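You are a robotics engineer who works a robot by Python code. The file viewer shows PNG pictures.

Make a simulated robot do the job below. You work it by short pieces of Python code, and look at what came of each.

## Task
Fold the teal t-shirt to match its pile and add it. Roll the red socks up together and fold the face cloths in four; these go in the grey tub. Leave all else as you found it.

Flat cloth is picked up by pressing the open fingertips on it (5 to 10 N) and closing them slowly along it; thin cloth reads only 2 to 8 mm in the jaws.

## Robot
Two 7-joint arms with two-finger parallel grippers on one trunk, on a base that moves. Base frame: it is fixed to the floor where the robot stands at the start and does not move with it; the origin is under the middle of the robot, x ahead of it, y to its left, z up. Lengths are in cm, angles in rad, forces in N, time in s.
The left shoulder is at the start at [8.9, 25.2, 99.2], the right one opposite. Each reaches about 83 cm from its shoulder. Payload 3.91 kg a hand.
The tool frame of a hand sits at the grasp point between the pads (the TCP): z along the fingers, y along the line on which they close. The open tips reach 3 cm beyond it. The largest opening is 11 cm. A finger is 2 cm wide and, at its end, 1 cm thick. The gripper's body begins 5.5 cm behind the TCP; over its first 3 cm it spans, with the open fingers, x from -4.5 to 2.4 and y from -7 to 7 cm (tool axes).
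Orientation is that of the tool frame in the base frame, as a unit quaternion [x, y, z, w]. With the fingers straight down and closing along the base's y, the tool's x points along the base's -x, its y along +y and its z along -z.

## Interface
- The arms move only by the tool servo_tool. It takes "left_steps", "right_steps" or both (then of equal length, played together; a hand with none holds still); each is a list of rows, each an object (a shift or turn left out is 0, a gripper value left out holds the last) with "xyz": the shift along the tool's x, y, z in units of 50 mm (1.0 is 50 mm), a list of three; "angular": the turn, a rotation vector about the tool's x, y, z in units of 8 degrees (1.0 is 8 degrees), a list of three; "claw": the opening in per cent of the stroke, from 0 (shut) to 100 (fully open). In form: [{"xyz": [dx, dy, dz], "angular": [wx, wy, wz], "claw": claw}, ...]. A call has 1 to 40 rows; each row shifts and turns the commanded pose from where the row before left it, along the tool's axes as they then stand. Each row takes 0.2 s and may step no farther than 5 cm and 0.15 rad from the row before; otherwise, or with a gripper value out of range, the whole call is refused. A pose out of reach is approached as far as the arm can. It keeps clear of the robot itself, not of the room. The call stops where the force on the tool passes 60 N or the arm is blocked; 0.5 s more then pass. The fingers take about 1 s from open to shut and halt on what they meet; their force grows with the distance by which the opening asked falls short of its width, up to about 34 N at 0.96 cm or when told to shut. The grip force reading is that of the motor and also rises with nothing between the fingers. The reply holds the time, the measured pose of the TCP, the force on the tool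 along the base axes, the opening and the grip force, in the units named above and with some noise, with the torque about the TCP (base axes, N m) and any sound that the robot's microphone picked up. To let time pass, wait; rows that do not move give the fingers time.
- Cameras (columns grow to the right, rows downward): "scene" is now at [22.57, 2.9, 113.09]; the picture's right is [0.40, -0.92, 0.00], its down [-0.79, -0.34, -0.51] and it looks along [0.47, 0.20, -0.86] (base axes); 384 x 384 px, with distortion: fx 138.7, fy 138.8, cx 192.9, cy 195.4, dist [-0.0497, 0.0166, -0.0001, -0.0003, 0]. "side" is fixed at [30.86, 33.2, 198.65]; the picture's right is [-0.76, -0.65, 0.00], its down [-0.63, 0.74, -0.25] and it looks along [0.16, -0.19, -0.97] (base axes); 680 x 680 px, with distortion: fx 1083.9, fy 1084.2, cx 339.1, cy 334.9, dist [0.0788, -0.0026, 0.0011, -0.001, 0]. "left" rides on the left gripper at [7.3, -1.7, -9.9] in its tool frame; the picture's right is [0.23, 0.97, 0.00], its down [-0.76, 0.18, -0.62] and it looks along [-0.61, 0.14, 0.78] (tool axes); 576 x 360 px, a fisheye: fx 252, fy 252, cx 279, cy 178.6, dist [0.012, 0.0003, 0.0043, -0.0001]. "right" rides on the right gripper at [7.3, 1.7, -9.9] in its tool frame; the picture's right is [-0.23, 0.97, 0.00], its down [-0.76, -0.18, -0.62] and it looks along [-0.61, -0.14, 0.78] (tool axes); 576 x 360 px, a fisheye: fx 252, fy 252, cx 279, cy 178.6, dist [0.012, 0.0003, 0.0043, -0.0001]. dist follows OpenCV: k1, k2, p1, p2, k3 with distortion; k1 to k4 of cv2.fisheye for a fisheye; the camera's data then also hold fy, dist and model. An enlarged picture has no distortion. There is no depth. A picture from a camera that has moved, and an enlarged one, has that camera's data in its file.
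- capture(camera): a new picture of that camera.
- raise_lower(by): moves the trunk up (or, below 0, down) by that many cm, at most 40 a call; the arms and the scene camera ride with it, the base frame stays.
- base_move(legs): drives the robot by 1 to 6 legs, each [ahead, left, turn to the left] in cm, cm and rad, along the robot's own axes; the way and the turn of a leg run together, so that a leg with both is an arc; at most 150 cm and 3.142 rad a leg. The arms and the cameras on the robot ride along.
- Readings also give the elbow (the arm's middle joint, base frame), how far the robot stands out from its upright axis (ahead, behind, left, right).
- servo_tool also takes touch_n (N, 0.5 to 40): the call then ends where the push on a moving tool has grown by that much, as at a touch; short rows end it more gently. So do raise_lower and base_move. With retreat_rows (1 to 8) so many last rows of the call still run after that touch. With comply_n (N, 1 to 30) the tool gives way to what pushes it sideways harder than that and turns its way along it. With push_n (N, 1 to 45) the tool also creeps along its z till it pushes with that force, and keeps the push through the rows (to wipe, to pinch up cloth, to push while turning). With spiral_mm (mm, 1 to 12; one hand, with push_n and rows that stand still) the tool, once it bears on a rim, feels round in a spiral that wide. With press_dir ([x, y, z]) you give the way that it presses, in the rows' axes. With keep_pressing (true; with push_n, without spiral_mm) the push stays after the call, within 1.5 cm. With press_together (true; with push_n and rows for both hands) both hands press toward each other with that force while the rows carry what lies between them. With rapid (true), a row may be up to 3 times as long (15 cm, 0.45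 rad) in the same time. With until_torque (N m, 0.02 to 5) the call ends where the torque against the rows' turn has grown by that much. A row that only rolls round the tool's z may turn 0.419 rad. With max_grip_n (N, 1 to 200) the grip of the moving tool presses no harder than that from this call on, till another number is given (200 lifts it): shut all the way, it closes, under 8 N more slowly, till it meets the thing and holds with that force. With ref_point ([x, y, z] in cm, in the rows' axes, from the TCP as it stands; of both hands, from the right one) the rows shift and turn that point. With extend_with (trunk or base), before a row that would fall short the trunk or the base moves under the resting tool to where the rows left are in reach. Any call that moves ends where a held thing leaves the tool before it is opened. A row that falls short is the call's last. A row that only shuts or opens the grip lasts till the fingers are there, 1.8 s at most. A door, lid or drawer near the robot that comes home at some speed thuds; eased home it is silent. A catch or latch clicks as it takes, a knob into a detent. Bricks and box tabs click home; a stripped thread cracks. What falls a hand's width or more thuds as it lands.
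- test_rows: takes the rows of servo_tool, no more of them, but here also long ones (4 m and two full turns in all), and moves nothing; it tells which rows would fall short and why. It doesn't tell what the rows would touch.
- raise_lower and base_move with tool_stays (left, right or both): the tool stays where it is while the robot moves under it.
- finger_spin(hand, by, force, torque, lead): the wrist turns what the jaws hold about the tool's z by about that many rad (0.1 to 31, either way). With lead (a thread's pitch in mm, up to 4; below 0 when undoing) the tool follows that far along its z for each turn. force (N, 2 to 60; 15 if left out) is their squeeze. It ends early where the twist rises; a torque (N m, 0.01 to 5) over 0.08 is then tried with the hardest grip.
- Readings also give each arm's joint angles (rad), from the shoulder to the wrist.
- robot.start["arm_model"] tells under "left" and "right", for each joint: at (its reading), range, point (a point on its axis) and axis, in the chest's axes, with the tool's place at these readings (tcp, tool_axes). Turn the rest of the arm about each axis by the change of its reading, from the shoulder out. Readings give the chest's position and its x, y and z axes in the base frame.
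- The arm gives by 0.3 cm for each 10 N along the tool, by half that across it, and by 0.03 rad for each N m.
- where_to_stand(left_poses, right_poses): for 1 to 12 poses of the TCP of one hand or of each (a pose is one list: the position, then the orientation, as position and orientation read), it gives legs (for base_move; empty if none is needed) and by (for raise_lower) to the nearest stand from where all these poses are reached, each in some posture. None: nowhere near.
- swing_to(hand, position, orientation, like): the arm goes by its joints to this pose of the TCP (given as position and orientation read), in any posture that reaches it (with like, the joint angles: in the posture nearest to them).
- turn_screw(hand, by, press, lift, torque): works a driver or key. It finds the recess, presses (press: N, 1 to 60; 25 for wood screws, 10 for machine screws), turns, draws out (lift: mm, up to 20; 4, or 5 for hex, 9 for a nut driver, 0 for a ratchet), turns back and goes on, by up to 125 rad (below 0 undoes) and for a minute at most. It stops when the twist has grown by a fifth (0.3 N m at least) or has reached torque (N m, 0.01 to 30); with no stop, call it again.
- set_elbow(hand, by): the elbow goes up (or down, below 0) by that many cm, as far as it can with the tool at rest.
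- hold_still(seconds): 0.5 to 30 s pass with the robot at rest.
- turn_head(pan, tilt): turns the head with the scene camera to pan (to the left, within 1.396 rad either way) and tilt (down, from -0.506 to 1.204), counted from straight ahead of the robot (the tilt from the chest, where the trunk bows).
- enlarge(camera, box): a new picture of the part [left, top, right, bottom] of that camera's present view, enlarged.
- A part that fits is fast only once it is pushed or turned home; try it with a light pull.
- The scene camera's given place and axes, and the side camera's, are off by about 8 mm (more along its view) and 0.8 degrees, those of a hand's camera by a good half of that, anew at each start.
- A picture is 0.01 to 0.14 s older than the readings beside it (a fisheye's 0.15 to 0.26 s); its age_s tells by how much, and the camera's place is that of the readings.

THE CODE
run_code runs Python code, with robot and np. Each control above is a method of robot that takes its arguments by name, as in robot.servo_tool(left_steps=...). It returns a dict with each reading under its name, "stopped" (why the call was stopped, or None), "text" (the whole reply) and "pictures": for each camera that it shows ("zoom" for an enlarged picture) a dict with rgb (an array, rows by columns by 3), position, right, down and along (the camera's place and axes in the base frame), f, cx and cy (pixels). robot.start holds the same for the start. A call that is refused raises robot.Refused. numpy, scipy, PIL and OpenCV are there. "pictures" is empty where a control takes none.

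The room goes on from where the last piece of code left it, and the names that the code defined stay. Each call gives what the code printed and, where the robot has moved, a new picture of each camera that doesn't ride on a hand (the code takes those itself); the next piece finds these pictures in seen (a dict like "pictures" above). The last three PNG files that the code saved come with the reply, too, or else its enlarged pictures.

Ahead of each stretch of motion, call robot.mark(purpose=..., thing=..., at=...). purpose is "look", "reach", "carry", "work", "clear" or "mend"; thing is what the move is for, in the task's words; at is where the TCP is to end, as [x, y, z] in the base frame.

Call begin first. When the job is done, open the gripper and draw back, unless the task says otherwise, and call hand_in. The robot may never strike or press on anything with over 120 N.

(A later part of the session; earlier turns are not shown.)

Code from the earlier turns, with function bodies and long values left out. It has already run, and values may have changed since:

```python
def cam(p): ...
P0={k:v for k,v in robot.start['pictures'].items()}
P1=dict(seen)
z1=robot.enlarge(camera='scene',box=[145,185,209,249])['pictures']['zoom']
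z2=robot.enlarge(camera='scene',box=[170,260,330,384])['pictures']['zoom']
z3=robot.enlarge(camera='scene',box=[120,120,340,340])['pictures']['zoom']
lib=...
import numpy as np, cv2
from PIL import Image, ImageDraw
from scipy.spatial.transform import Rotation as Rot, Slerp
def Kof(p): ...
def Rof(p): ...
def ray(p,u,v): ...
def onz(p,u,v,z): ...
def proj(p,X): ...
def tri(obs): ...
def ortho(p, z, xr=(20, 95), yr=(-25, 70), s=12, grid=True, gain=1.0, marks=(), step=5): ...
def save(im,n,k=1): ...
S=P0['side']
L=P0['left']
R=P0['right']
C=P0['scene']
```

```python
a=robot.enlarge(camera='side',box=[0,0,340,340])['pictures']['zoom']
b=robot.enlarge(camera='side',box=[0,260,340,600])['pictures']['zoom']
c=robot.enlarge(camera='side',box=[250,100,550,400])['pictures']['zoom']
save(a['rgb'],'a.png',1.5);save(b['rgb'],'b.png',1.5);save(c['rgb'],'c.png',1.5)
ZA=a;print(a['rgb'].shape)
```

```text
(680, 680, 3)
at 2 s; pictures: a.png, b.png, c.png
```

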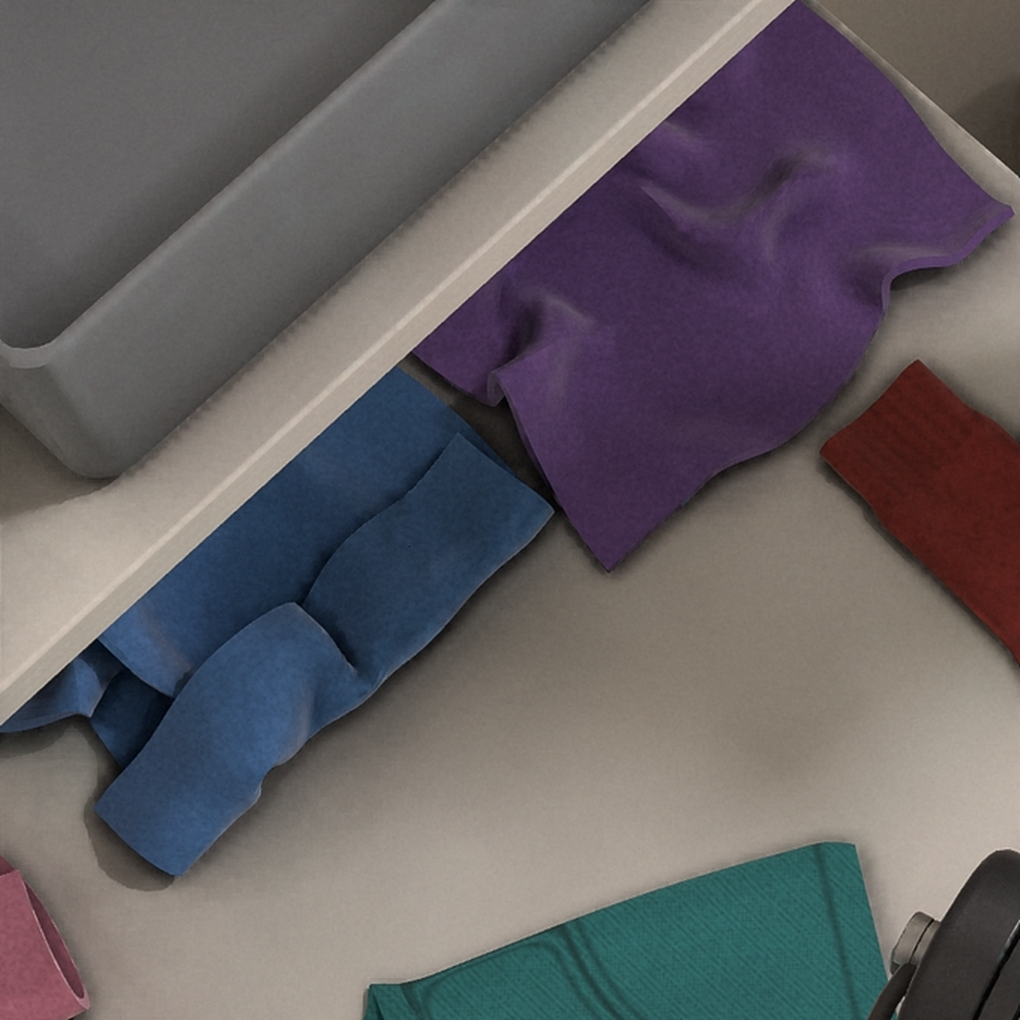

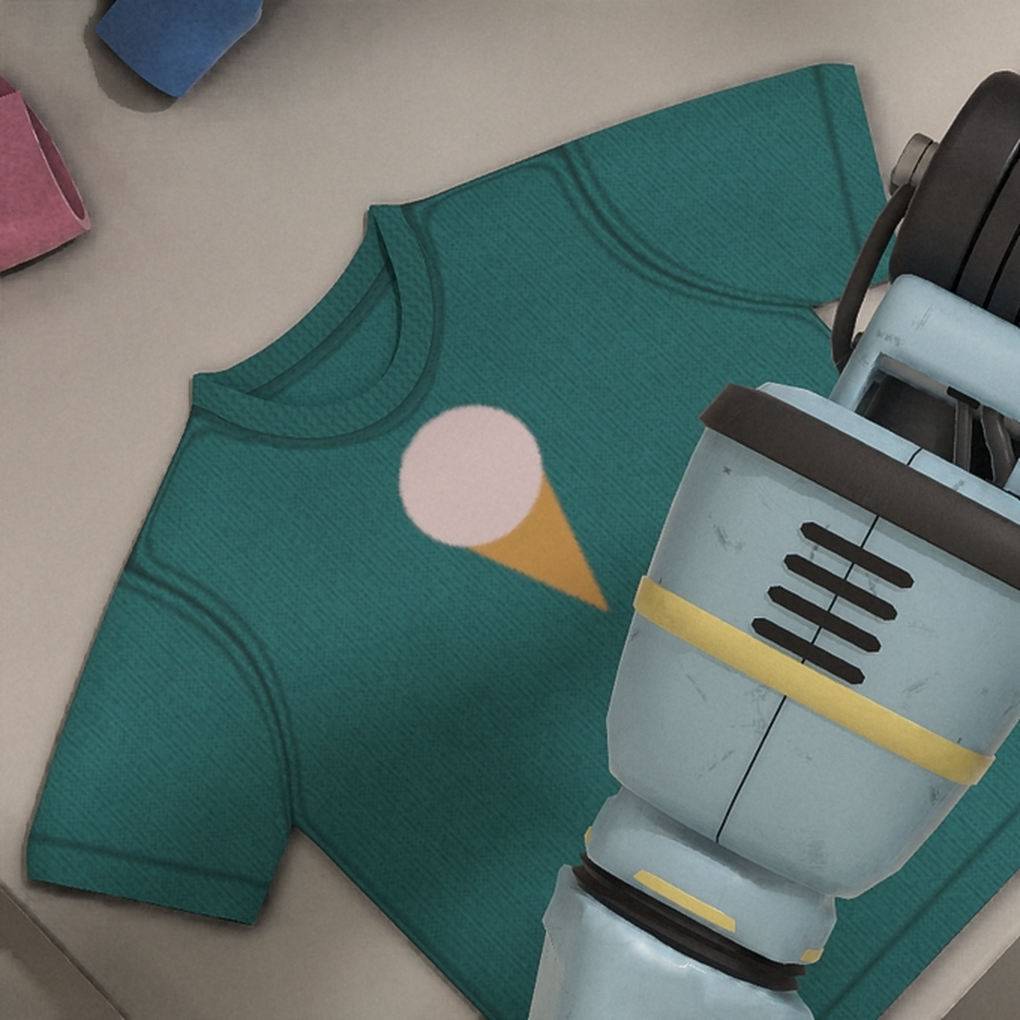

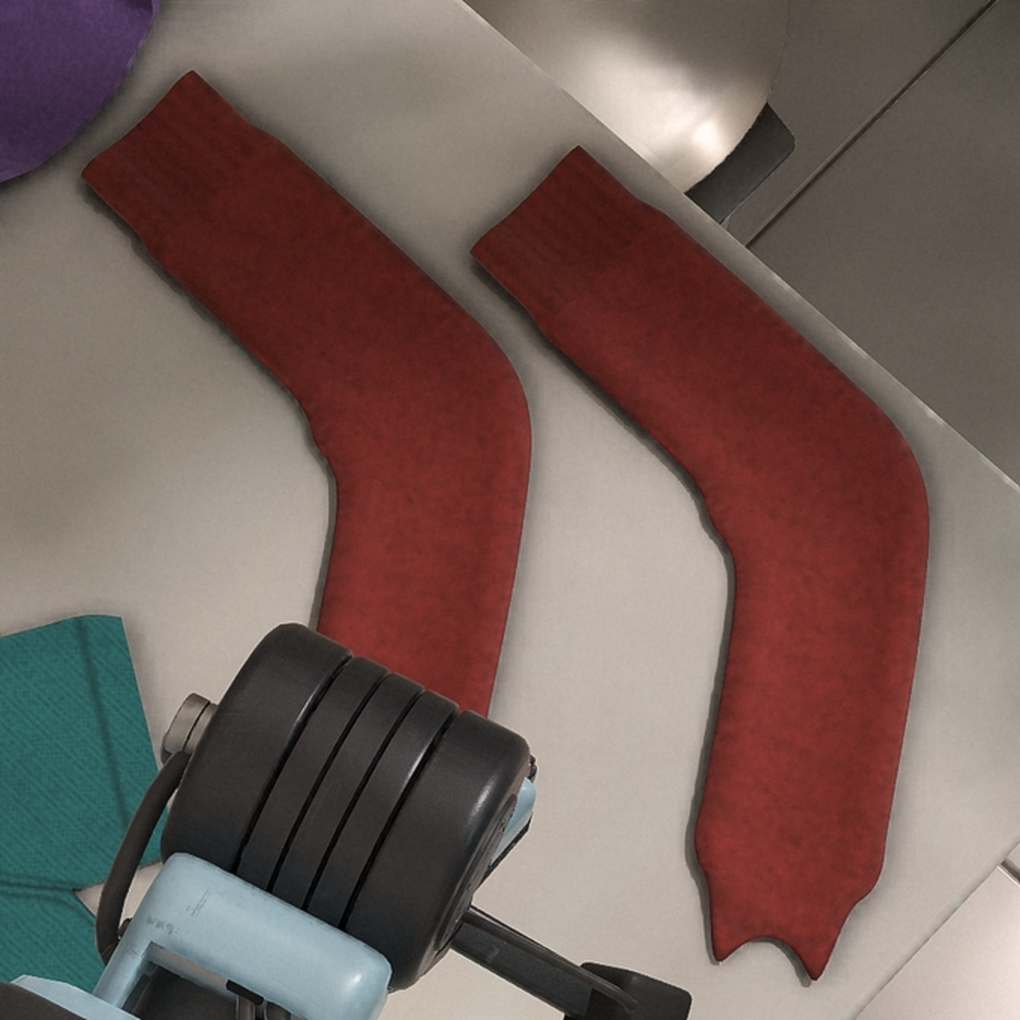

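```python
Z=z3; Z1=z1
def q(u,v): return ((u+.5)/3-.5,(v+.5)/3-.5)
def qa(u,v): return ((u+.5)/1.5-.5,(v+.5)/1.5-.5)
print('tub FL top',tri([(Z1,*q(897,370)),(ZA,*qa(25,362))]))
print('tub FL bot',tri([(Z1,*q(905,735)),(ZA,*qa(100,478))]))
# shelf front edge: plane through side cam
o,d1=ray(ZA,*qa(0,692));_,d2=ray(ZA,*qa(752,0));n=np.cross(d1,d2)
for u,v in((60,543),(1105,627),(600,587)):
    oo,d=ray(Z,*q(u,v));t=(o-oo)@n/(d@n);print('shelf edge',oo+t*d)
zs=108.5
for zs in (107.5,108,108.5,109):
  print(zs)
  for nm,u,v in(('tubFR bot',980,598),('tubFL bot',395,551),('pile FR',338,535),('pile FL',205,528)):
    print(nm,onz(Z,*q(u,v),zs))
```

```text
tub FL top (array([ 75.39,  21.33, 118.96]), [0.21, 0.21])
tub FL bot (array([ 75.65,  21.29, 111.03]), [0.27, 0.27])
shelf edge [ 75.15  53.11 109.55]
shelf edge [ 70.38 -18.29 111.48]
shelf edge [ 72.01   5.8  110.78]
107.5
tubFR bot [ 91.42 -21.06 107.5 ]
tubFL bot [ 91.34  26.33 107.5 ]
pile FR [ 96.76  34.92 107.5 ]
pile FL [ 95.18  51.24 107.5 ]
108
tubFR bot [ 89.28 -20.27 108.  ]
tubFL bot [ 89.2   25.59 108.  ]
pile FR [ 94.45  33.91 108.  ]
pile FL [ 92.91  49.7  108.  ]
108.5
tubFR bot [ 87.14 -19.47 108.5 ]
tubFL bot [ 87.07  24.85 108.5 ]
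pile FR [ 92.14  32.89 108.5 ]
pile FL [ 90.65  48.15 108.5 ]
109
tubFR bot [ 85.   -18.68 109.  ]
tubFL bot [ 84.93  24.11 109.  ]
pile FR [ 89.83  31.87 109.  ]
pile FL [ 88.39  46.6  109.  ]
at 2 s; pictures: none, as the robot has not moved
```

```python
C=P0['scene']
print('legs',onz(C,218,268,0),onz(C,148,231,0))
print('wall-floor',onz(C,300,232,0),onz(C,314,234,0),onz(C,312,300,0))
for zs in (110.5,111):
  print(zs)
  for nm,u,v in(('tubFR bot',980,598),('tubFL bot',395,551),('pile FR',338,535),('pile FL',205,528)):
    print(nm,onz(Z,*q(u,v),zs))
for zt in (114,114.5,115):
  print(zt)
  for nm,u,v in(('circ L',493,507),('circ R',700,495),('tip',440,550),('collar L',525,460),('collar R',690,470),('FR',730,530),('FL',222,520)):
    print(nm,onz(Z1,*q(u,v),zt))
save(ortho(Z1,114.6,xr=(72,102),yr=(20,52),s=30,gain=1.4),'a.png')
save(ortho(P1['side'],0,xr=(-10,60),yr=(-60,60),s=9,gain=1.4,step=10),'b.png')
save(ortho(C,0,xr=(10,110),yr=(-80,70),s=7,gain=1.4,step=10),'c.png')
```

```text
legs [ 34.97 -11.75   0.  ] [38.07 50.16  0.  ]
wall-floor [ 87.29 -67.12   0.  ] [ 90.15 -78.31   0.  ] [ 41.11 -76.4    0.  ]
110.5
tubFR bot [ 78.59 -16.3  110.5 ]
tubFL bot [ 78.52  21.89 110.5 ]
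pile FR [ 82.89  28.82 110.5 ]
pile FL [ 81.61  41.97 110.5 ]
111
tubFR bot [ 76.45 -15.5  111.  ]
tubFL bot [ 76.38  21.15 111.  ]
pile FR [ 80.58  27.8  111.  ]
pile FL [ 79.35  40.42 111.  ]
114
circ L [ 86.73  37.13 114.  ]
circ R [ 91.21  32.78 114.  ]
tip [ 78.98  34.36 114.  ]
collar L [ 97.71  41.95 114.  ]
collar R [ 96.95  35.67 114.  ]
FR [ 84.74  29.04 114.  ]
FL [ 81.8   42.67 114.  ]
114.5
circ L [ 83.3   35.25 114.5 ]
circ R [ 87.53  31.14 114.5 ]
tip [ 75.98  32.63 114.5 ]
collar L [ 93.66  39.8  114.5 ]
collar R [ 92.94  33.87 114.5 ]
FR [ 81.42  27.61 114.5 ]
FL [ 78.65  40.48 114.5 ]
115
circ L [ 79.87  33.37 115.  ]
circ R [ 83.85  29.5  115.  ]
tip [ 72.99  30.91 115.  ]
collar L [ 89.62  37.65 115.  ]
collar R [ 88.94  32.07 115.  ]
FR [ 78.1   26.18 115.  ]
FL [ 75.49  38.29 115.  ]
at 2 s; pictures: a.png, b.png, c.png
```

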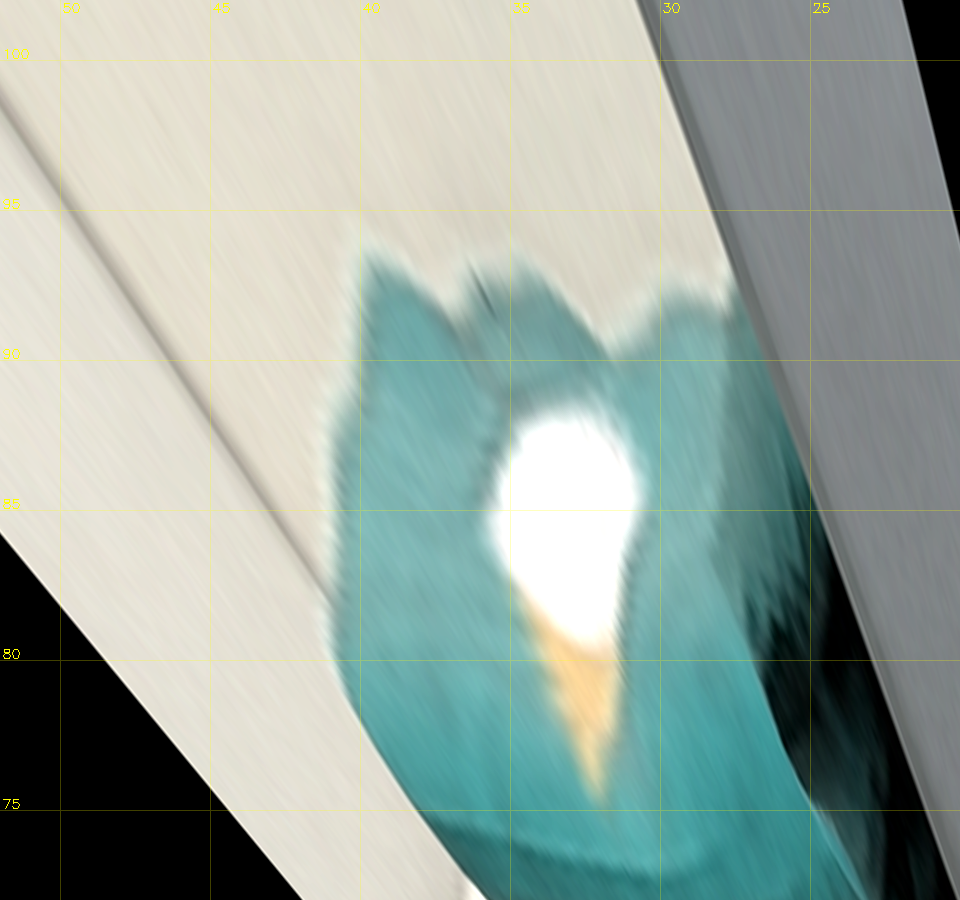

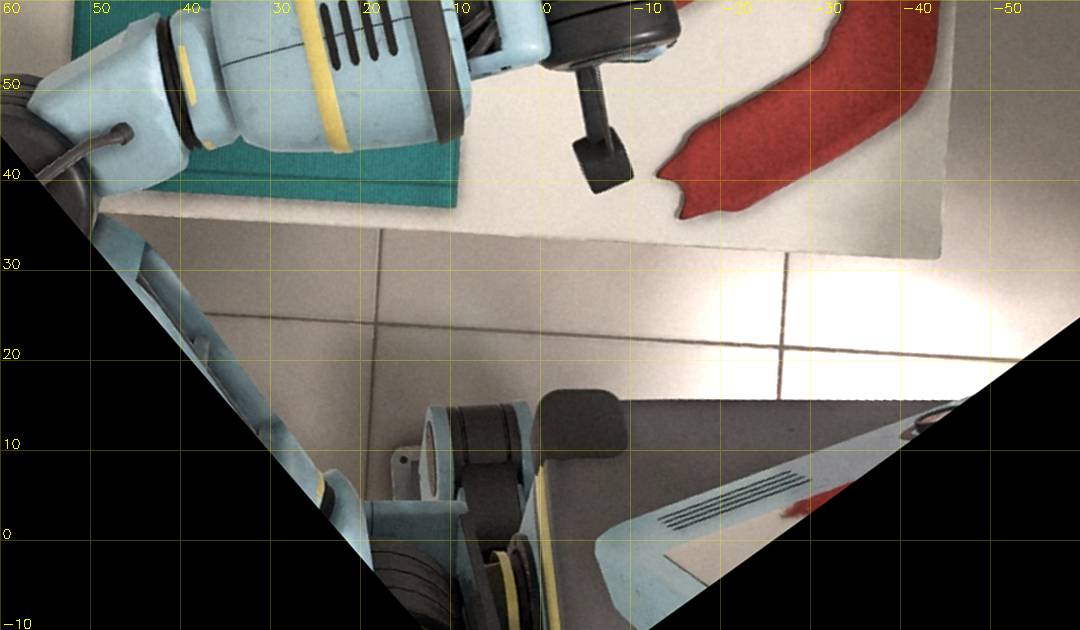

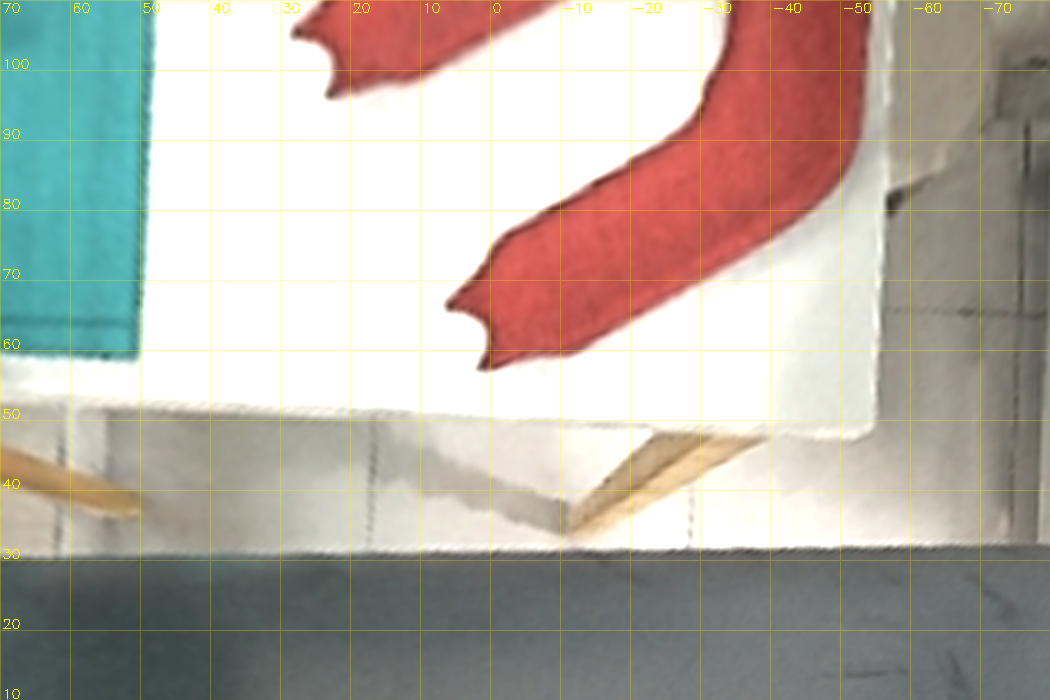

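```python
lib2='''
R0=np.diag([-1.,1,-1])
def ori(yaw=0,tilt=0,tdir=None):
    # yaw (deg) about base z from the fingers-down pose; tilt (deg): fingers lean toward azimuth tdir (default yaw)
    if tdir is None: tdir=yaw
    a=np.radians(tdir); ax=np.array([np.sin(a),-np.cos(a),0])
    return Rot.from_rotvec(ax*np.radians(tilt))*Rot.from_euler('z',yaw,degrees=True)*Rot.from_matrix(R0)
def pose(p,r): return list(map(float,p))+list(map(float,r.as_quat()))
'''
open('lib2.py','w').write(lib2); exec(lib2)
print(ori(0,30).apply([0,0,1]))
def wts(l=None,r=None):
    kw={}
    if l: kw['left_poses']=l
    if r: kw['right_poses']=r
    o=robot.where_to_stand(**kw); print(o['text']); return o
wts([pose([38,42,78],ori()),pose([68,42,78],ori())],[pose([37,21,78],ori()),pose([68,21,78],ori())])
wts([pose([85,34,78],ori())])
wts([pose([95,34,78],ori())])
wts([pose([88,34,120],ori(0,45))])
wts(None,[pose([88,0,120],ori(0,30))])
wts([pose([44,47,78],ori(90))],[pose([65,42,78],ori(90))])
```

```text
[ 0.5   0.   -0.87]
legs: [[22.5, 22.5, 0.0], [0.0, 0.0, 0.262]]
by: 20.0
legs: [[15.0, 15.0, 0.0], [0.0, 0.0, -0.524]]
by: 0.0
legs: [[22.5, 22.5, 0.0], [0.0, 0.0, -0.524]]
by: 10.0
legs: [[15.0, 15.0, 0.0], [0.0, 0.0, -0.262]]
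by: 20.0
legs: [[22.5, 22.5, 0.0], [0.0, 0.0, 0.262]]
by: 10.0
legs: [[15.0, 22.5, 0.0], [0.0, 0.0, 0.524]]
by: 0.0
at 2 s; pictures: scene, side
```

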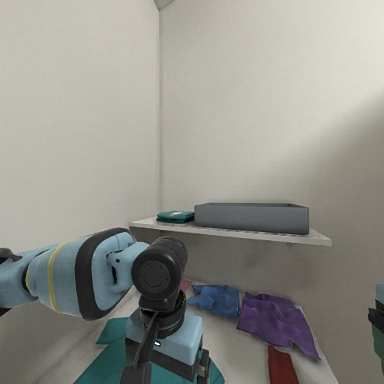

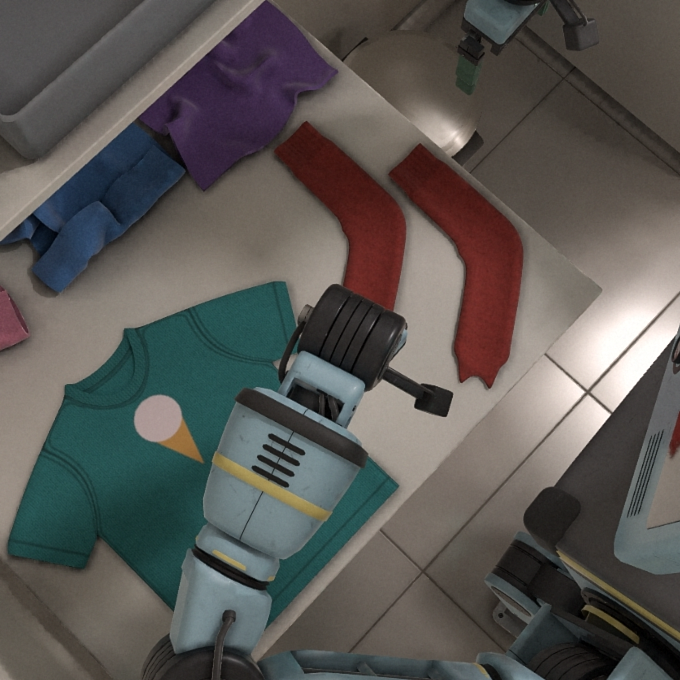

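```python
robot.mark(purpose='reach',thing='teal t-shirt',at=[44.17,16.1,93.5])
r=robot.raise_lower(by=20,tool_stays='both'); print(r['text'])
r=robot.turn_head(pan=0.35,tilt=0.55)
p=robot.capture(camera='scene')['pictures']['scene']; P2=p; print(cam(p))
save(p['rgb'],'s.png',3)
```

```text
time: 5.4
left_position: [44.18, 16.12, 93.43]
left_orientation: [-0.002, 1.0, -0.003, -0.001]
left_ft_force: [0.0, 0.0, 0.2]
left_ft_torque: [0.0, 0.0, -0.01]
left_finger_gap: 10.99
left_grip_force: 0.0
left_joint angles: [1.983, 0.674, -1.854, 1.941, 1.524, -1.319, 1.271]
left_elbow: [32.52, 43.7, 120.11]
right_position: [55.15, -22.57, 97.38]
right_orientation: [0.002, 1.0, -0.004, -0.003]
right_ft_force: [0.1, 0.1, 0.3]
right_ft_torque: [-0.02, 0.02, -0.01]
right_finger_gap: 10.99
right_grip_force: 0.0
right_joint angles: [2.1, 0.632, -1.927, 1.51, 1.73, -1.34, 0.836]
right_elbow: [32.9, -42.6, 123.32]
trunk travel left (down, up): [-45.1, 6.3]
robot x, y, heading: [0.0, -0.05, 0.003]
stands out: [60.0, 28.0, 50.0, 50.0]
chest position: [2.8, -0.02, 120.07]
chest axes: [[0.9372, 0.0, -0.3487], [0.0, 1.0, 0.0], [0.3487, 0.0, 0.9372]]
head pan, tilt: [0.353, 0.0]
{'position': array([ 17.58,   3.41, 138.94]), 'right': array([ 0.35, -0.94,  0.  ]), 'down': array([-0.49, -0.18, -0.85]), 'along': array([ 0.8 ,  0.29, -0.52]), 'f': 138.7, 'cx': 192.9, 'cy': 195.4, 'fy': 138.8, 'dist': array([-0.05,  0.02, -0.  , -0.  ,  0.  ]), 'model': 'radial', 'age_s': 0.029}
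at 7 s; pictures: scene, side, s.png
```

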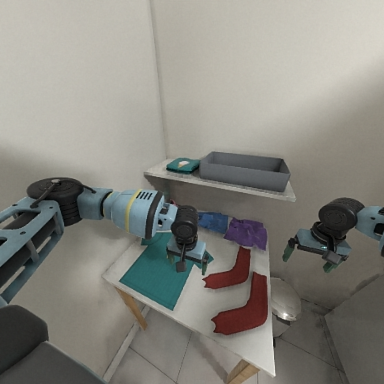

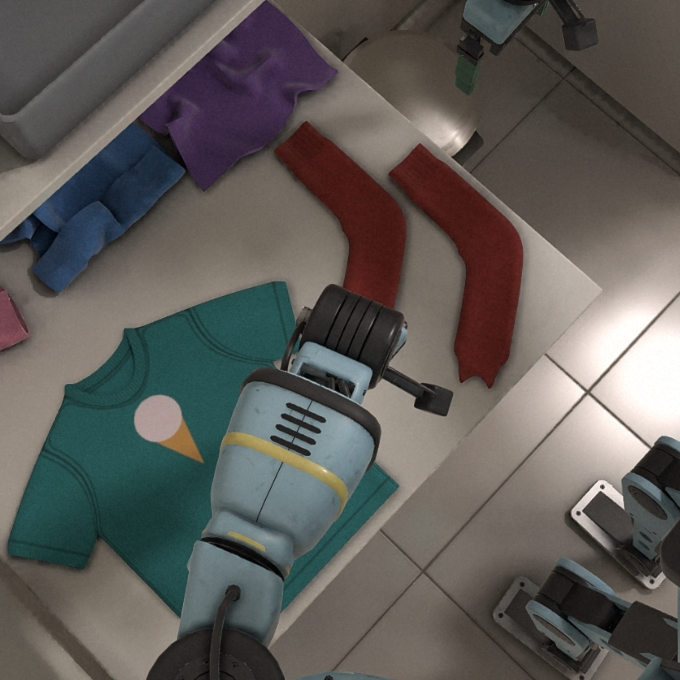

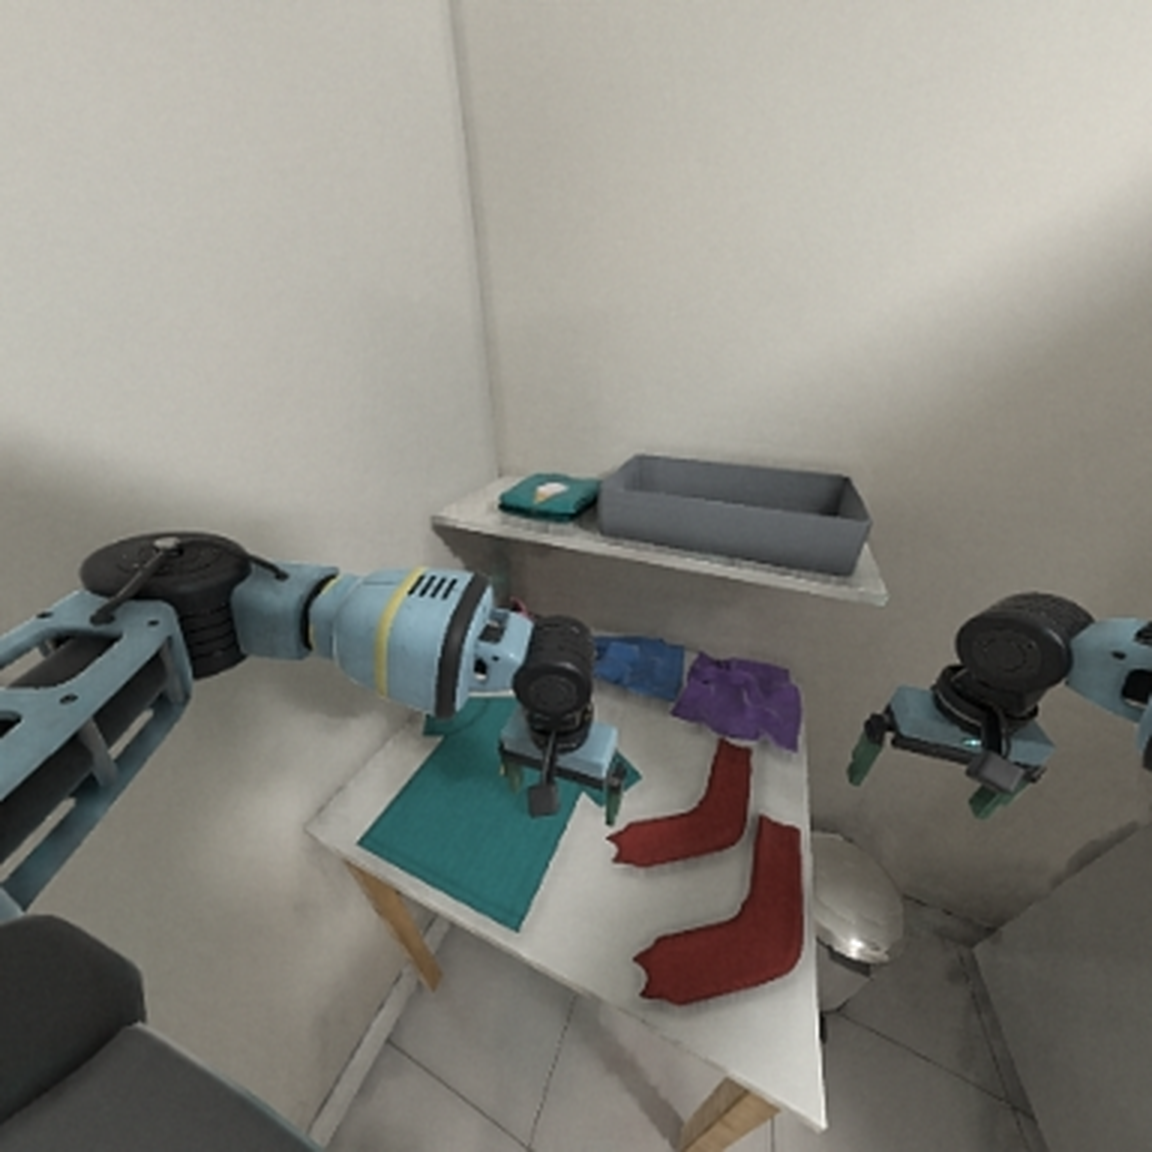

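```python
za=robot.enlarge(camera='scene',box=[155,140,211,196])['pictures']['zoom']
zb=robot.enlarge(camera='scene',box=[135,110,305,280])['pictures']['zoom']
save(za['rgb'],'a.png',3);save(zb['rgb'],'b.png',3)
save(ortho(za,114.6,xr=(72,102),yr=(20,52),s=30,gain=1.2),'c.png')
```

```text
at 7 s; pictures: a.png, b.png, c.png
```

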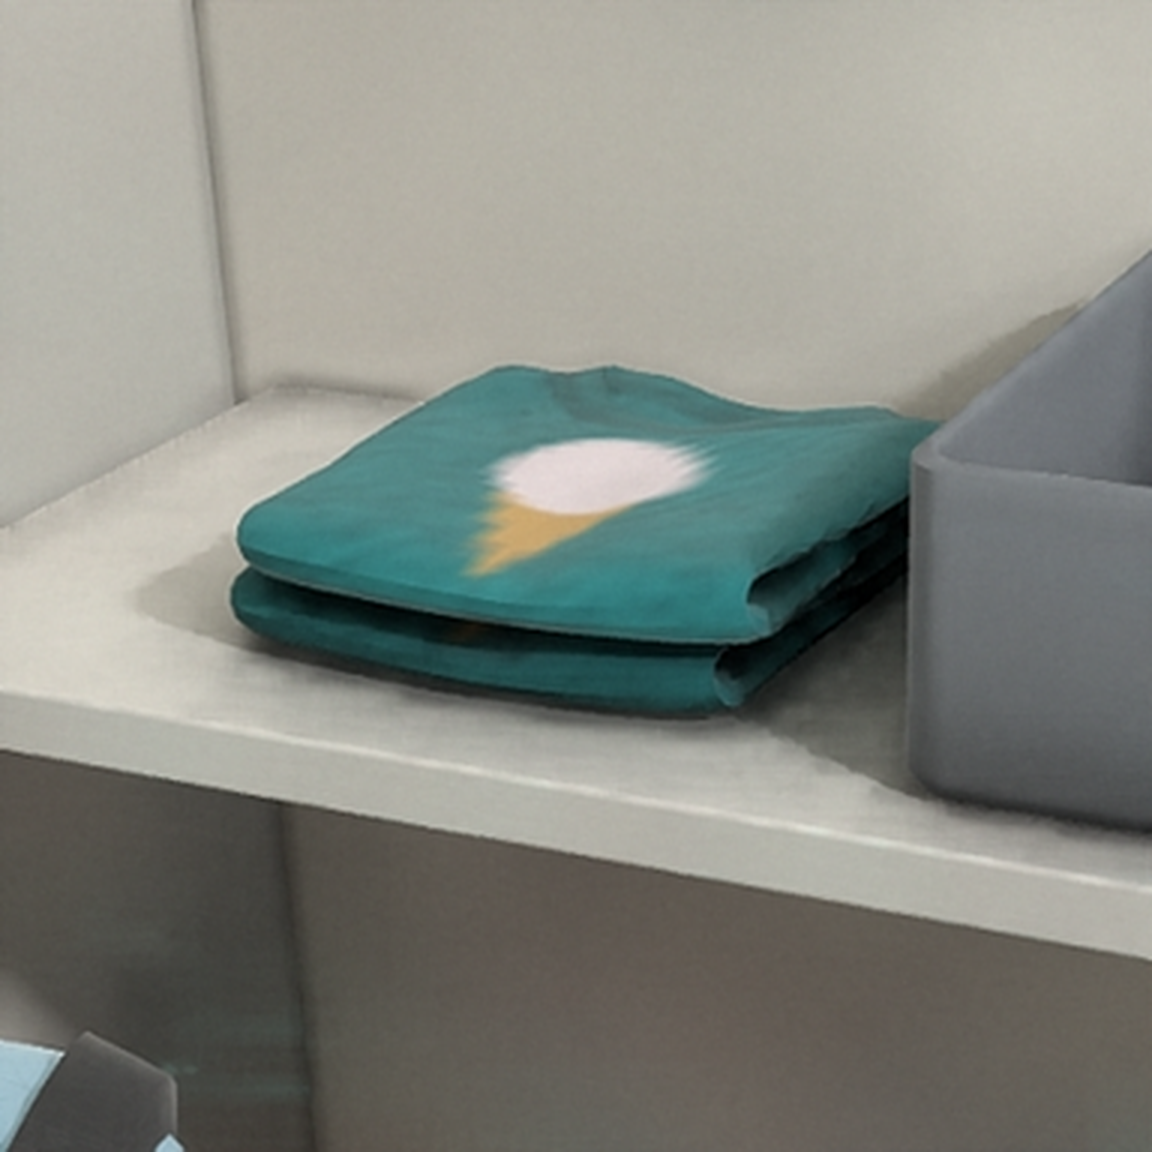

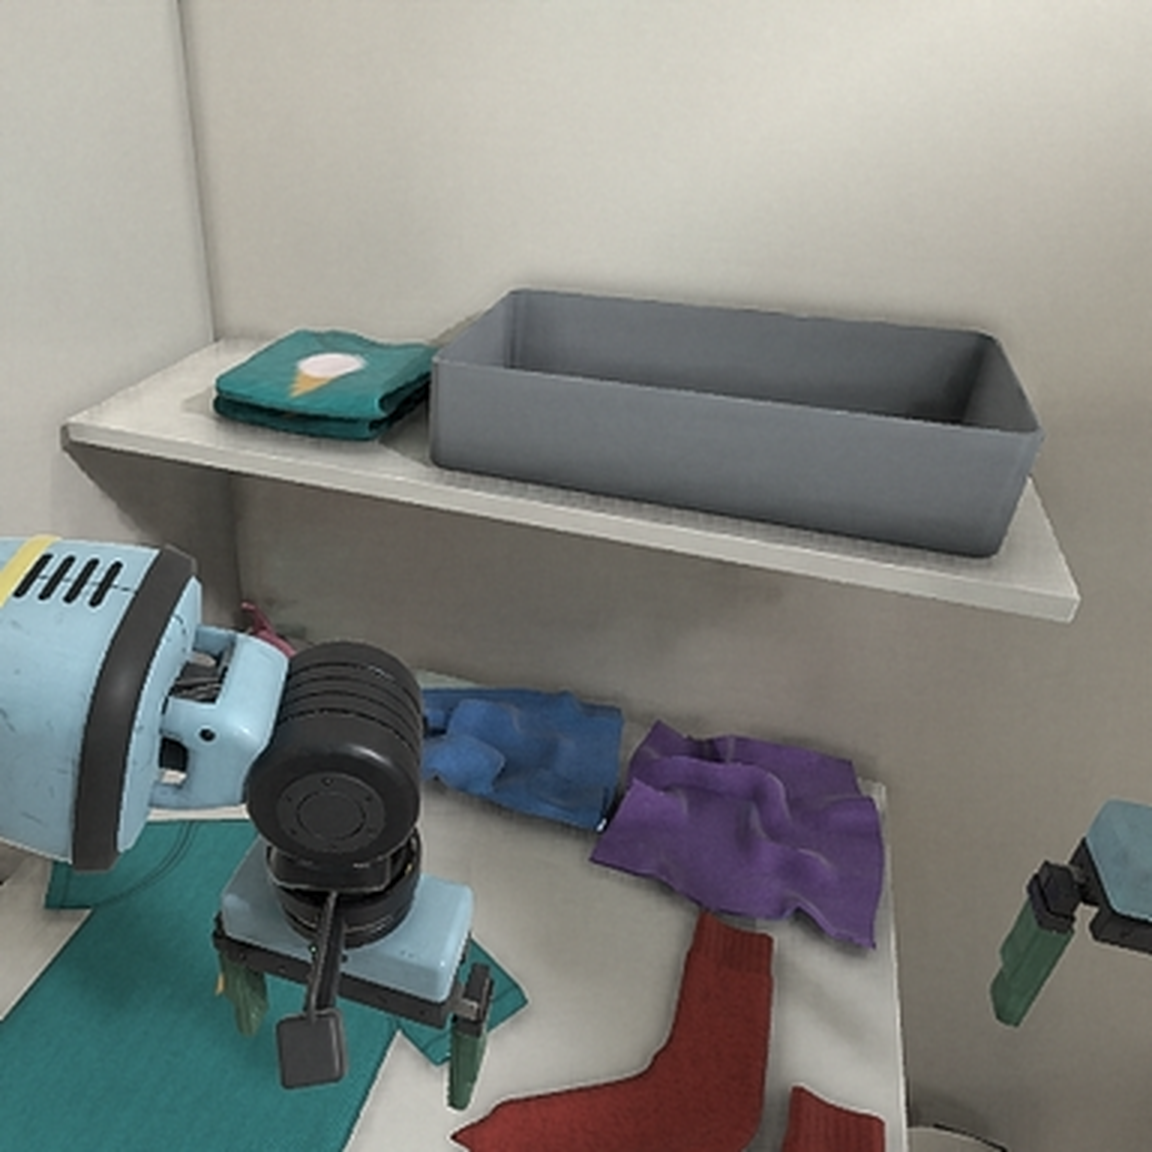

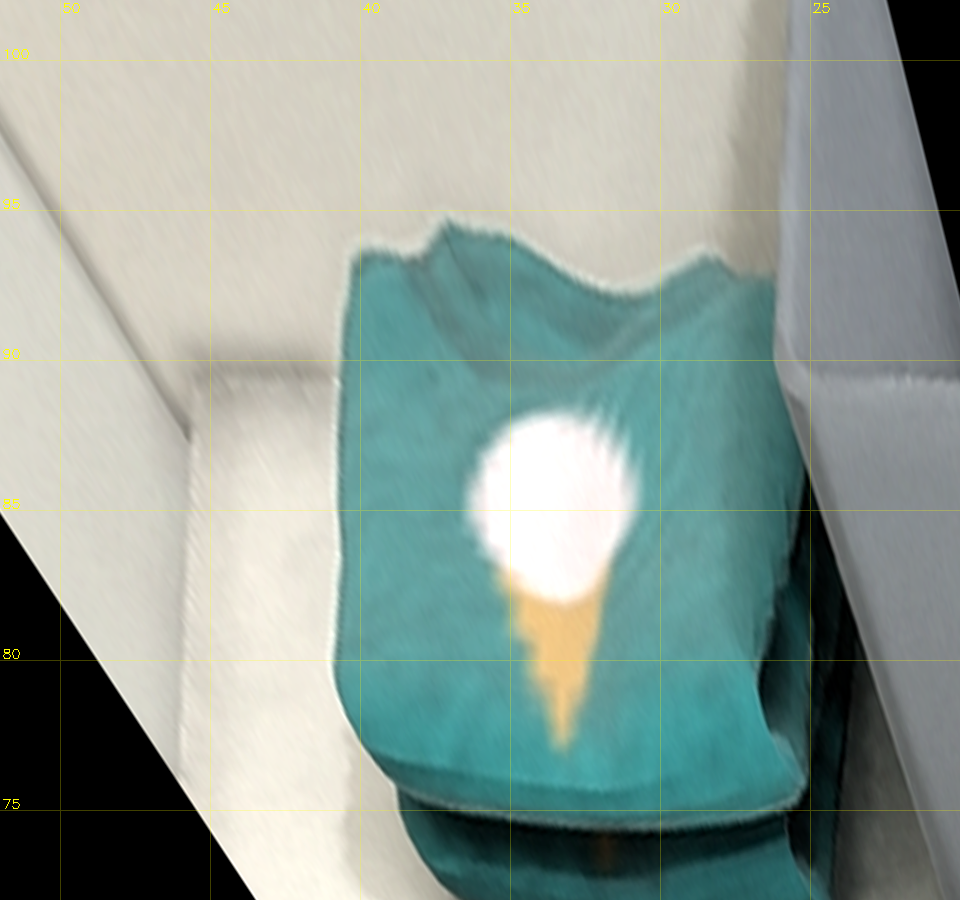

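```python
for nm,a,b in (('tip',(440,550),(472,574)),('circ ctr',(596,503),(603,475)),('FR top',(730,540),(750,590)),('FL',(218,540),(238,540)),('collarL',(525,460),(510,366)),('tubFL',(897,368),(922,460))):
    print(nm,tri([(Z1,*q(*a)),(za,*q(*b))]))
for nm,a,b in (('tub FR',(980,458),(1040,436)),('tub BL',(465,433),(517,290)),('tub BR',(884,437),(990,333)),('shelf FR',(1105,627),(1078,597)),('shelf FL',(62,541),(68,425))):
    print(nm,tri([(Z,*q(*a)),(zb,*q(*b))]), onz(zb,*q(*b),118.7 if 'tub' in nm else 110.7))
print('corner',onz(zb,*q(215,341),110.7))
print('skirting',onz(P2,*q(385,1040),0),onz(P2,*q(325,1140),0))
print('cab',onz(P2,*q(972,948),0),onz(P2,*q(1040,1140),0))
lib3='''
from scipy.optimize import least_squares
def arm_fk(m,qv):
    Rm=np.eye(3);t=np.zeros(3);pts=[];axs=[]
    for i in range(7):
        a=np.array(m['axis'][i]);p=np.array(m['point'][i]);pts.append(Rm@p+t);axs.append(Rm@a)
        Ri=Rot.from_rotvec(a/np.linalg.norm(a)*(qv[i]-m['at'][i])).as_matrix()
        t=t+Rm@(p-Ri@p);Rm=Rm@Ri
    return Rm@np.array(m['tcp'])+t,Rm@np.array(m['tool_axes']).T,np.array(pts),np.array(axs)
def chest(st): return np.array(st['chest position']),np.array(st['chest axes']).T
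def fk(m,qv,ch):
    p,Rm,pts,_=arm_fk(m,qv);c,Rc=ch
    return c+Rc@p,Rc@Rm,c+pts@Rc.T
def mkchest(x,y,h,z=120.07,bow=0.356,cx=2.8):
    Rz=Rot.from_euler('z',h).as_matrix()
    return np.array([x,y,0])+Rz@np.array([cx,0,z]),Rz@Rot.from_euler('y',bow).as_matrix()
def ik(m,ch,p,r,q0,elb=None,w=0.0):
    lo=np.array(m['range'])[:,0]+.03;hi=np.array(m['range'])[:,1]-.03;q0=np.clip(q0,lo+1e-4,hi-1e-4)
    def f(qv):
        P,Rm,pts=fk(m,qv,ch)
        e=[P-p,20*Rot.from_matrix(Rm@r.as_matrix().T).as_rotvec(),0.05*(qv-q0)]
        if elb is not None: e.append(w*(pts[3]-elb))
        return np.concatenate(e)
    s=least_squares(f,q0,bounds=(lo,hi),max_nfev=60);P,Rm,pts=fk(m,s.x,ch)
    return s.x,float(np.linalg.norm(f(s.x)[:6])),pts
'''
open('lib3.py','w').write(lib3); exec(lib3)
AM=robot.start['arm_model']; st=r
for h in('left','right'):
    P,Rm,pts=fk(AM[h],st[h+'_joint angles'],chest(st)); print(P,st[h+'_position'],pts[3],st[h+'_elbow'],pts[1],pts[5]); print(Rm)
```

```text
tip (array([ 78.29,  33.95, 114.12]), [0.01, 0.01])
circ ctr (array([ 85.91,  33.59, 114.35]), [0.07, 0.07])
FR top (array([ 78.26,  26.38, 114.71]), [0.12, 0.12])
FL (array([ 79.13,  41.01, 113.88]), [0.06, 0.06])
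collarL (array([ 94.13,  40.14, 114.42]), [0.08, 0.08])
tubFL (array([ 76.48,  21.6 , 118.98]), [0.1, 0.1])
tub FR (array([ 73.52, -14.19, 119.55]), [0.22, 0.22]) [ 76.2 -14.8 118.7]
tub BL (array([ 97.04,  20.7 , 119.09]), [0.15, 0.15]) [ 98.53  21.17 118.7 ]
tub BR (array([ 94.02, -15.21, 119.65]), [0.37, 0.37]) [ 98.18 -15.83 118.7 ]
shelf FR (array([ 70.83, -18.19, 111.48]), [0.3, 0.3]) [ 72.65 -18.61 110.7 ]
shelf FL (array([ 77.69,  55.38, 109.08]), [0.01, 0.01]) [ 74.44  52.56 110.7 ]
corner [ 99.    52.75 110.7 ]
skirting [24.92 54.49  0.  ] [10.45 55.97  0.  ]
cab [ 92.64 -81.41   0.  ] [ 62.1 -79.3   0. ]
[44.17 16.16 93.46] [44.19, 16.12, 93.52] [ 32.45  43.73 120.12] [32.52, 43.7, 120.11] [  4.67  25.18 119.37] [ 44.2   16.23 112.47]
[[-1. -0. -0.]
 [-0.  1. -0.]
 [ 0. -0. -1.]]
[ 55.17 -22.63  97.48] [55.12, -22.59, 97.48] [ 32.9  -42.66 123.28] [32.9, -42.6, 123.32] [  4.67 -25.22 119.37] [ 55.27 -22.52 116.47]
[[-1.    0.   -0.01]
 [ 0.    1.   -0.01]
 [ 0.01 -0.01 -1.  ]]
at 7 s; pictures: none, as the robot has not moved
```

```python
for h in('left','right'):
    p,Rm,pts,axs=arm_fk(AM[h],np.zeros(7)); print(h,p);print(Rm);print(np.hstack([pts,axs]))
```

```text
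left [  1.99  25.21 -83.  ]
[[-1.  0. -0.]
 [ 0.  1.  0.]
 [ 0.  0. -1.]]
[[  2.    18.2    0.     0.    -1.     0.  ]
 [  2.    25.2    0.     1.     0.    -0.  ]
 [  2.    25.21  -9.98   0.    -0.     1.  ]
 [  5.    25.21 -33.28  -0.    -1.    -0.  ]
 [  2.    25.21 -43.11   0.    -0.     1.  ]
 [  2.    25.21 -63.99  -0.    -1.    -0.  ]
 [  2.    25.21 -69.5    0.    -0.     1.  ]]
right [  2.   -25.2  -82.99]
[[-1. -0. -0.]
 [-0.  1.  0.]
 [ 0.  0. -1.]]
[[  2.   -18.2    0.     0.    -1.     0.  ]
 [  2.   -25.2    0.    -1.     0.    -0.  ]
 [  2.   -25.2   -9.98  -0.     0.    -1.  ]
 [  4.99 -25.2  -33.28   0.    -1.    -0.  ]
 [  2.   -25.2  -43.11  -0.     0.    -1.  ]
 [  1.99 -25.21 -63.99   0.    -1.    -0.  ]
 [  2.   -25.2  -69.49  -0.     0.    -1.  ]]
at 7 s; pictures: none, as the robot has not moved
```

```python
lib4='''
E0=np.array([3,0,-33.28]);F0=np.array([-3,0,-30.71])
PS=np.radians(np.arange(0,360,5.))
def wall(x): return 56.0-0.053*(x-35)
def srs(h,ch,p,r):
    """all postures over the swivel angle; returns q (n,7), elbow (n,3), margin (n), wrist"""
    s=1 if h=='left' else -1;c,Rc=ch;Rt=Rc.T@r.as_matrix();sh=np.array([2,25.2*s,0])
    W=Rc.T@(np.asarray(p,float)-c)-19*Rt[:,2]-sh;d=np.linalg.norm(W)
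    l1=np.linalg.norm(E0);l2=np.linalg.norm(F0);cs=(d*d-l1*l1-l2*l2)/(2*l1*l2)
    if cs>0.985 or cs<-1: return None
    q4=np.arccos(cs)+np.arctan2(3,33.28)+np.arctan2(3,30.71)
    R4=Rot.from_euler('y',-q4).as_matrix();w0=E0+R4@F0;a=w0/np.linalg.norm(w0);n0=np.array([0,1.,0]);B0=np.stack([a,n0,np.cross(a,n0)],1)
    u=W/d;dn=Rc.T@np.array([0,0,-1.]);dn=dn-u*(dn@u);dn/=np.linalg.norm(dn);ou=np.cross(u,dn)*s
    e0=E0-a*(E0@a);sg=np.sign(e0@B0[:,2])
    ed=np.cos(PS)[:,None]*dn+np.sin(PS)[:,None]*ou
    b3=sg*ed;b2=np.cross(b3,u);B=np.stack([np.broadcast_to(u,b3.shape),b2,b3],2);Rs=B@B0.T
    eu=Rot.from_matrix(Rs).as_euler('YXZ');q1=-eu[:,0];q2=s*eu[:,1];q3=s*eu[:,2]
    rg=np.array(AM[h]['range'])
    Rw=np.transpose(Rs@R4,(0,2,1))@Rt@R0.T;ew=Rot.from_matrix(Rw).as_euler('ZYZ')
    wrap=lambda x:(x+np.pi)%(2*np.pi)-np.pi
    Q=np.stack([q1,q2,q3,np.full(len(PS),q4),s*ew[:,0],-ew[:,1],s*ew[:,2]],1)
    mg=np.minimum(Q-rg[:,0],rg[:,1]-Q).min(1)
    return Q,c+(Rs@E0+sh)@Rc.T,mg,c+Rc@(W+sh)
def okset(h,ch,p,r,clr=9,m=0.08):
    o=srs(h,ch,p,r)
    if o is None: return np.zeros(len(PS),bool)
    Q,E,mg,W=o
    return (mg>m)&(E[:,1]<wall(E[:,0])-clr)&(PS<np.radians(175))&(PS>np.radians(10))&((E[:,2]>85)|(E[:,0]<22))
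def rng(ok): return '-' if not ok.any() else '%d..%d'%(np.degrees(PS[ok]).min().round(),np.degrees(PS[ok]).max().round())
def chz(x,y,hd,t):
    # t: trunk height above the start (cm)
    return mkchest(x,y,np.radians(hd),z=100.41+t*0.983,bow=0.631-(0.631-0.356)*t/20,cx=7.3-4.5*t/20)
'''
open('lib4.py','w').write(lib4); exec(lib4)
import warnings; warnings.filterwarnings('ignore')
for h in('left','right'):
    Q,E,mg,W=srs(h,chest(st),st[h+'_position'],Rot.from_quat(st[h+'_orientation']))
    i=np.argmin(np.linalg.norm(E-st[h+'_elbow'],axis=1));print(np.degrees(PS[i]),Q[i],st[h+'_joint angles'],E[i],st[h+'_elbow'])
def flip(c,hw,ty,yl,yr,tf):
    out=[]
    for x,z,t in ((38.5,78,0),(39,95,tf/2),(37,113,tf),(45,102,tf/2),(56,90,0),(66,79,0)):
        cc=31.8 if z==78 else c
        out.append(((x,cc+hw,z),Rot.from_euler('y',-t,degrees=True)*ori(yl,ty,90),(x,cc-hw,z),Rot.from_euler('y',-t,degrees=True)*ori(yr,ty,90)))
    return out
res=[]
for bx in (0,5,10,15):
 for by in (-5,0,5,10):
  for hd in (0,15,30):
   for t in (10,20,26):
    for tf in (0,30):
     for ty in (0,):
      ch=chz(bx,by,hd,t);sc=[]
      for pl,rl,pr,rr in flip(29,10.5,ty,-90,90,tf):
        sc.append((okset('left',ch,pl,rl).sum(),okset('right',ch,pr,rr).sum()))
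      sc=np.array(sc);res.append((int((sc>0).sum()),int(np.minimum(sc,6).sum()),bx,by,hd,t,tf,ty,sc.T.tolist()))
res.sort(reverse=True)
for x in res[:15]: print(x)
```

```text
100.0 [ 1.97  0.68 -1.84  1.94  1.52 -1.33  1.27] [1.984, 0.675, -1.854, 1.943, 1.524, -1.321, 1.271] [ 32.41  43.8  119.84] [32.52, 43.7, 120.11]
105.00000000000001 [ 2.09  0.64 -1.9   1.51  1.72 -1.35  0.84] [2.101, 0.634, -1.925, 1.51, 1.73, -1.34, 0.836] [ 32.89 -42.76 122.93] [32.9, -42.6, 123.32]
(11, 60, 15, -5, 30, 26, 30, 0, [[16, 8, 2, 4, 25, 0], [21, 14, 8, 16, 24, 25]])
(11, 59, 10, -5, 30, 20, 0, 0, [[14, 2, 3, 6, 26, 0], [24, 20, 15, 20, 21, 25]])
(11, 58, 5, -5, 30, 10, 0, 0, [[4, 3, 3, 12, 22, 0], [22, 17, 9, 15, 18, 26]])
(11, 56, 15, -5, 30, 26, 0, 0, [[16, 3, 1, 4, 25, 0], [21, 19, 19, 21, 24, 25]])
(11, 50, 10, -5, 30, 10, 0, 0, [[2, 1, 1, 4, 18, 0], [19, 16, 9, 13, 18, 25]])
(10, 60, 5, -5, 30, 20, 0, 0, [[25, 7, 7, 15, 26, 0], [25, 20, 16, 19, 22, 0]])
(10, 57, 10, -5, 30, 26, 30, 0, [[25, 9, 3, 9, 26, 0], [23, 16, 12, 19, 26, 0]])
(10, 57, 10, -5, 30, 26, 0, 0, [[25, 7, 3, 12, 26, 0], [23, 21, 18, 20, 26, 0]])
(10, 57, 10, -5, 30, 20, 30, 0, [[14, 4, 0, 5, 26, 0], [24, 15, 10, 18, 21, 25]])
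(10, 57, 5, -5, 30, 20, 30, 0, [[25, 8, 3, 12, 26, 0], [25, 18, 10, 18, 22, 0]])
(10, 55, 10, 0, 30, 26, 30, 0, [[12, 5, 0, 2, 26, 0], [24, 18, 13, 18, 23, 25]])
(10, 55, 5, 0, 30, 20, 0, 0, [[10, 0, 3, 4, 26, 0], [25, 20, 14, 18, 20, 25]])
(10, 53, 15, 0, 30, 26, 30, 0, [[11, 4, 0, 1, 25, 0], [23, 14, 11, 18, 22, 25]])
(10, 53, 15, -5, 30, 20, 30, 0, [[11, 4, 0, 1, 20, 0], [22, 13, 8, 17, 20, 25]])
(10, 53, 5, 5, 30, 26, 30, 0, [[9, 4, 0, 1, 25, 0], [24, 18, 12, 17, 22, 25]])
at 7 s; pictures: none, as the robot has not moved
```

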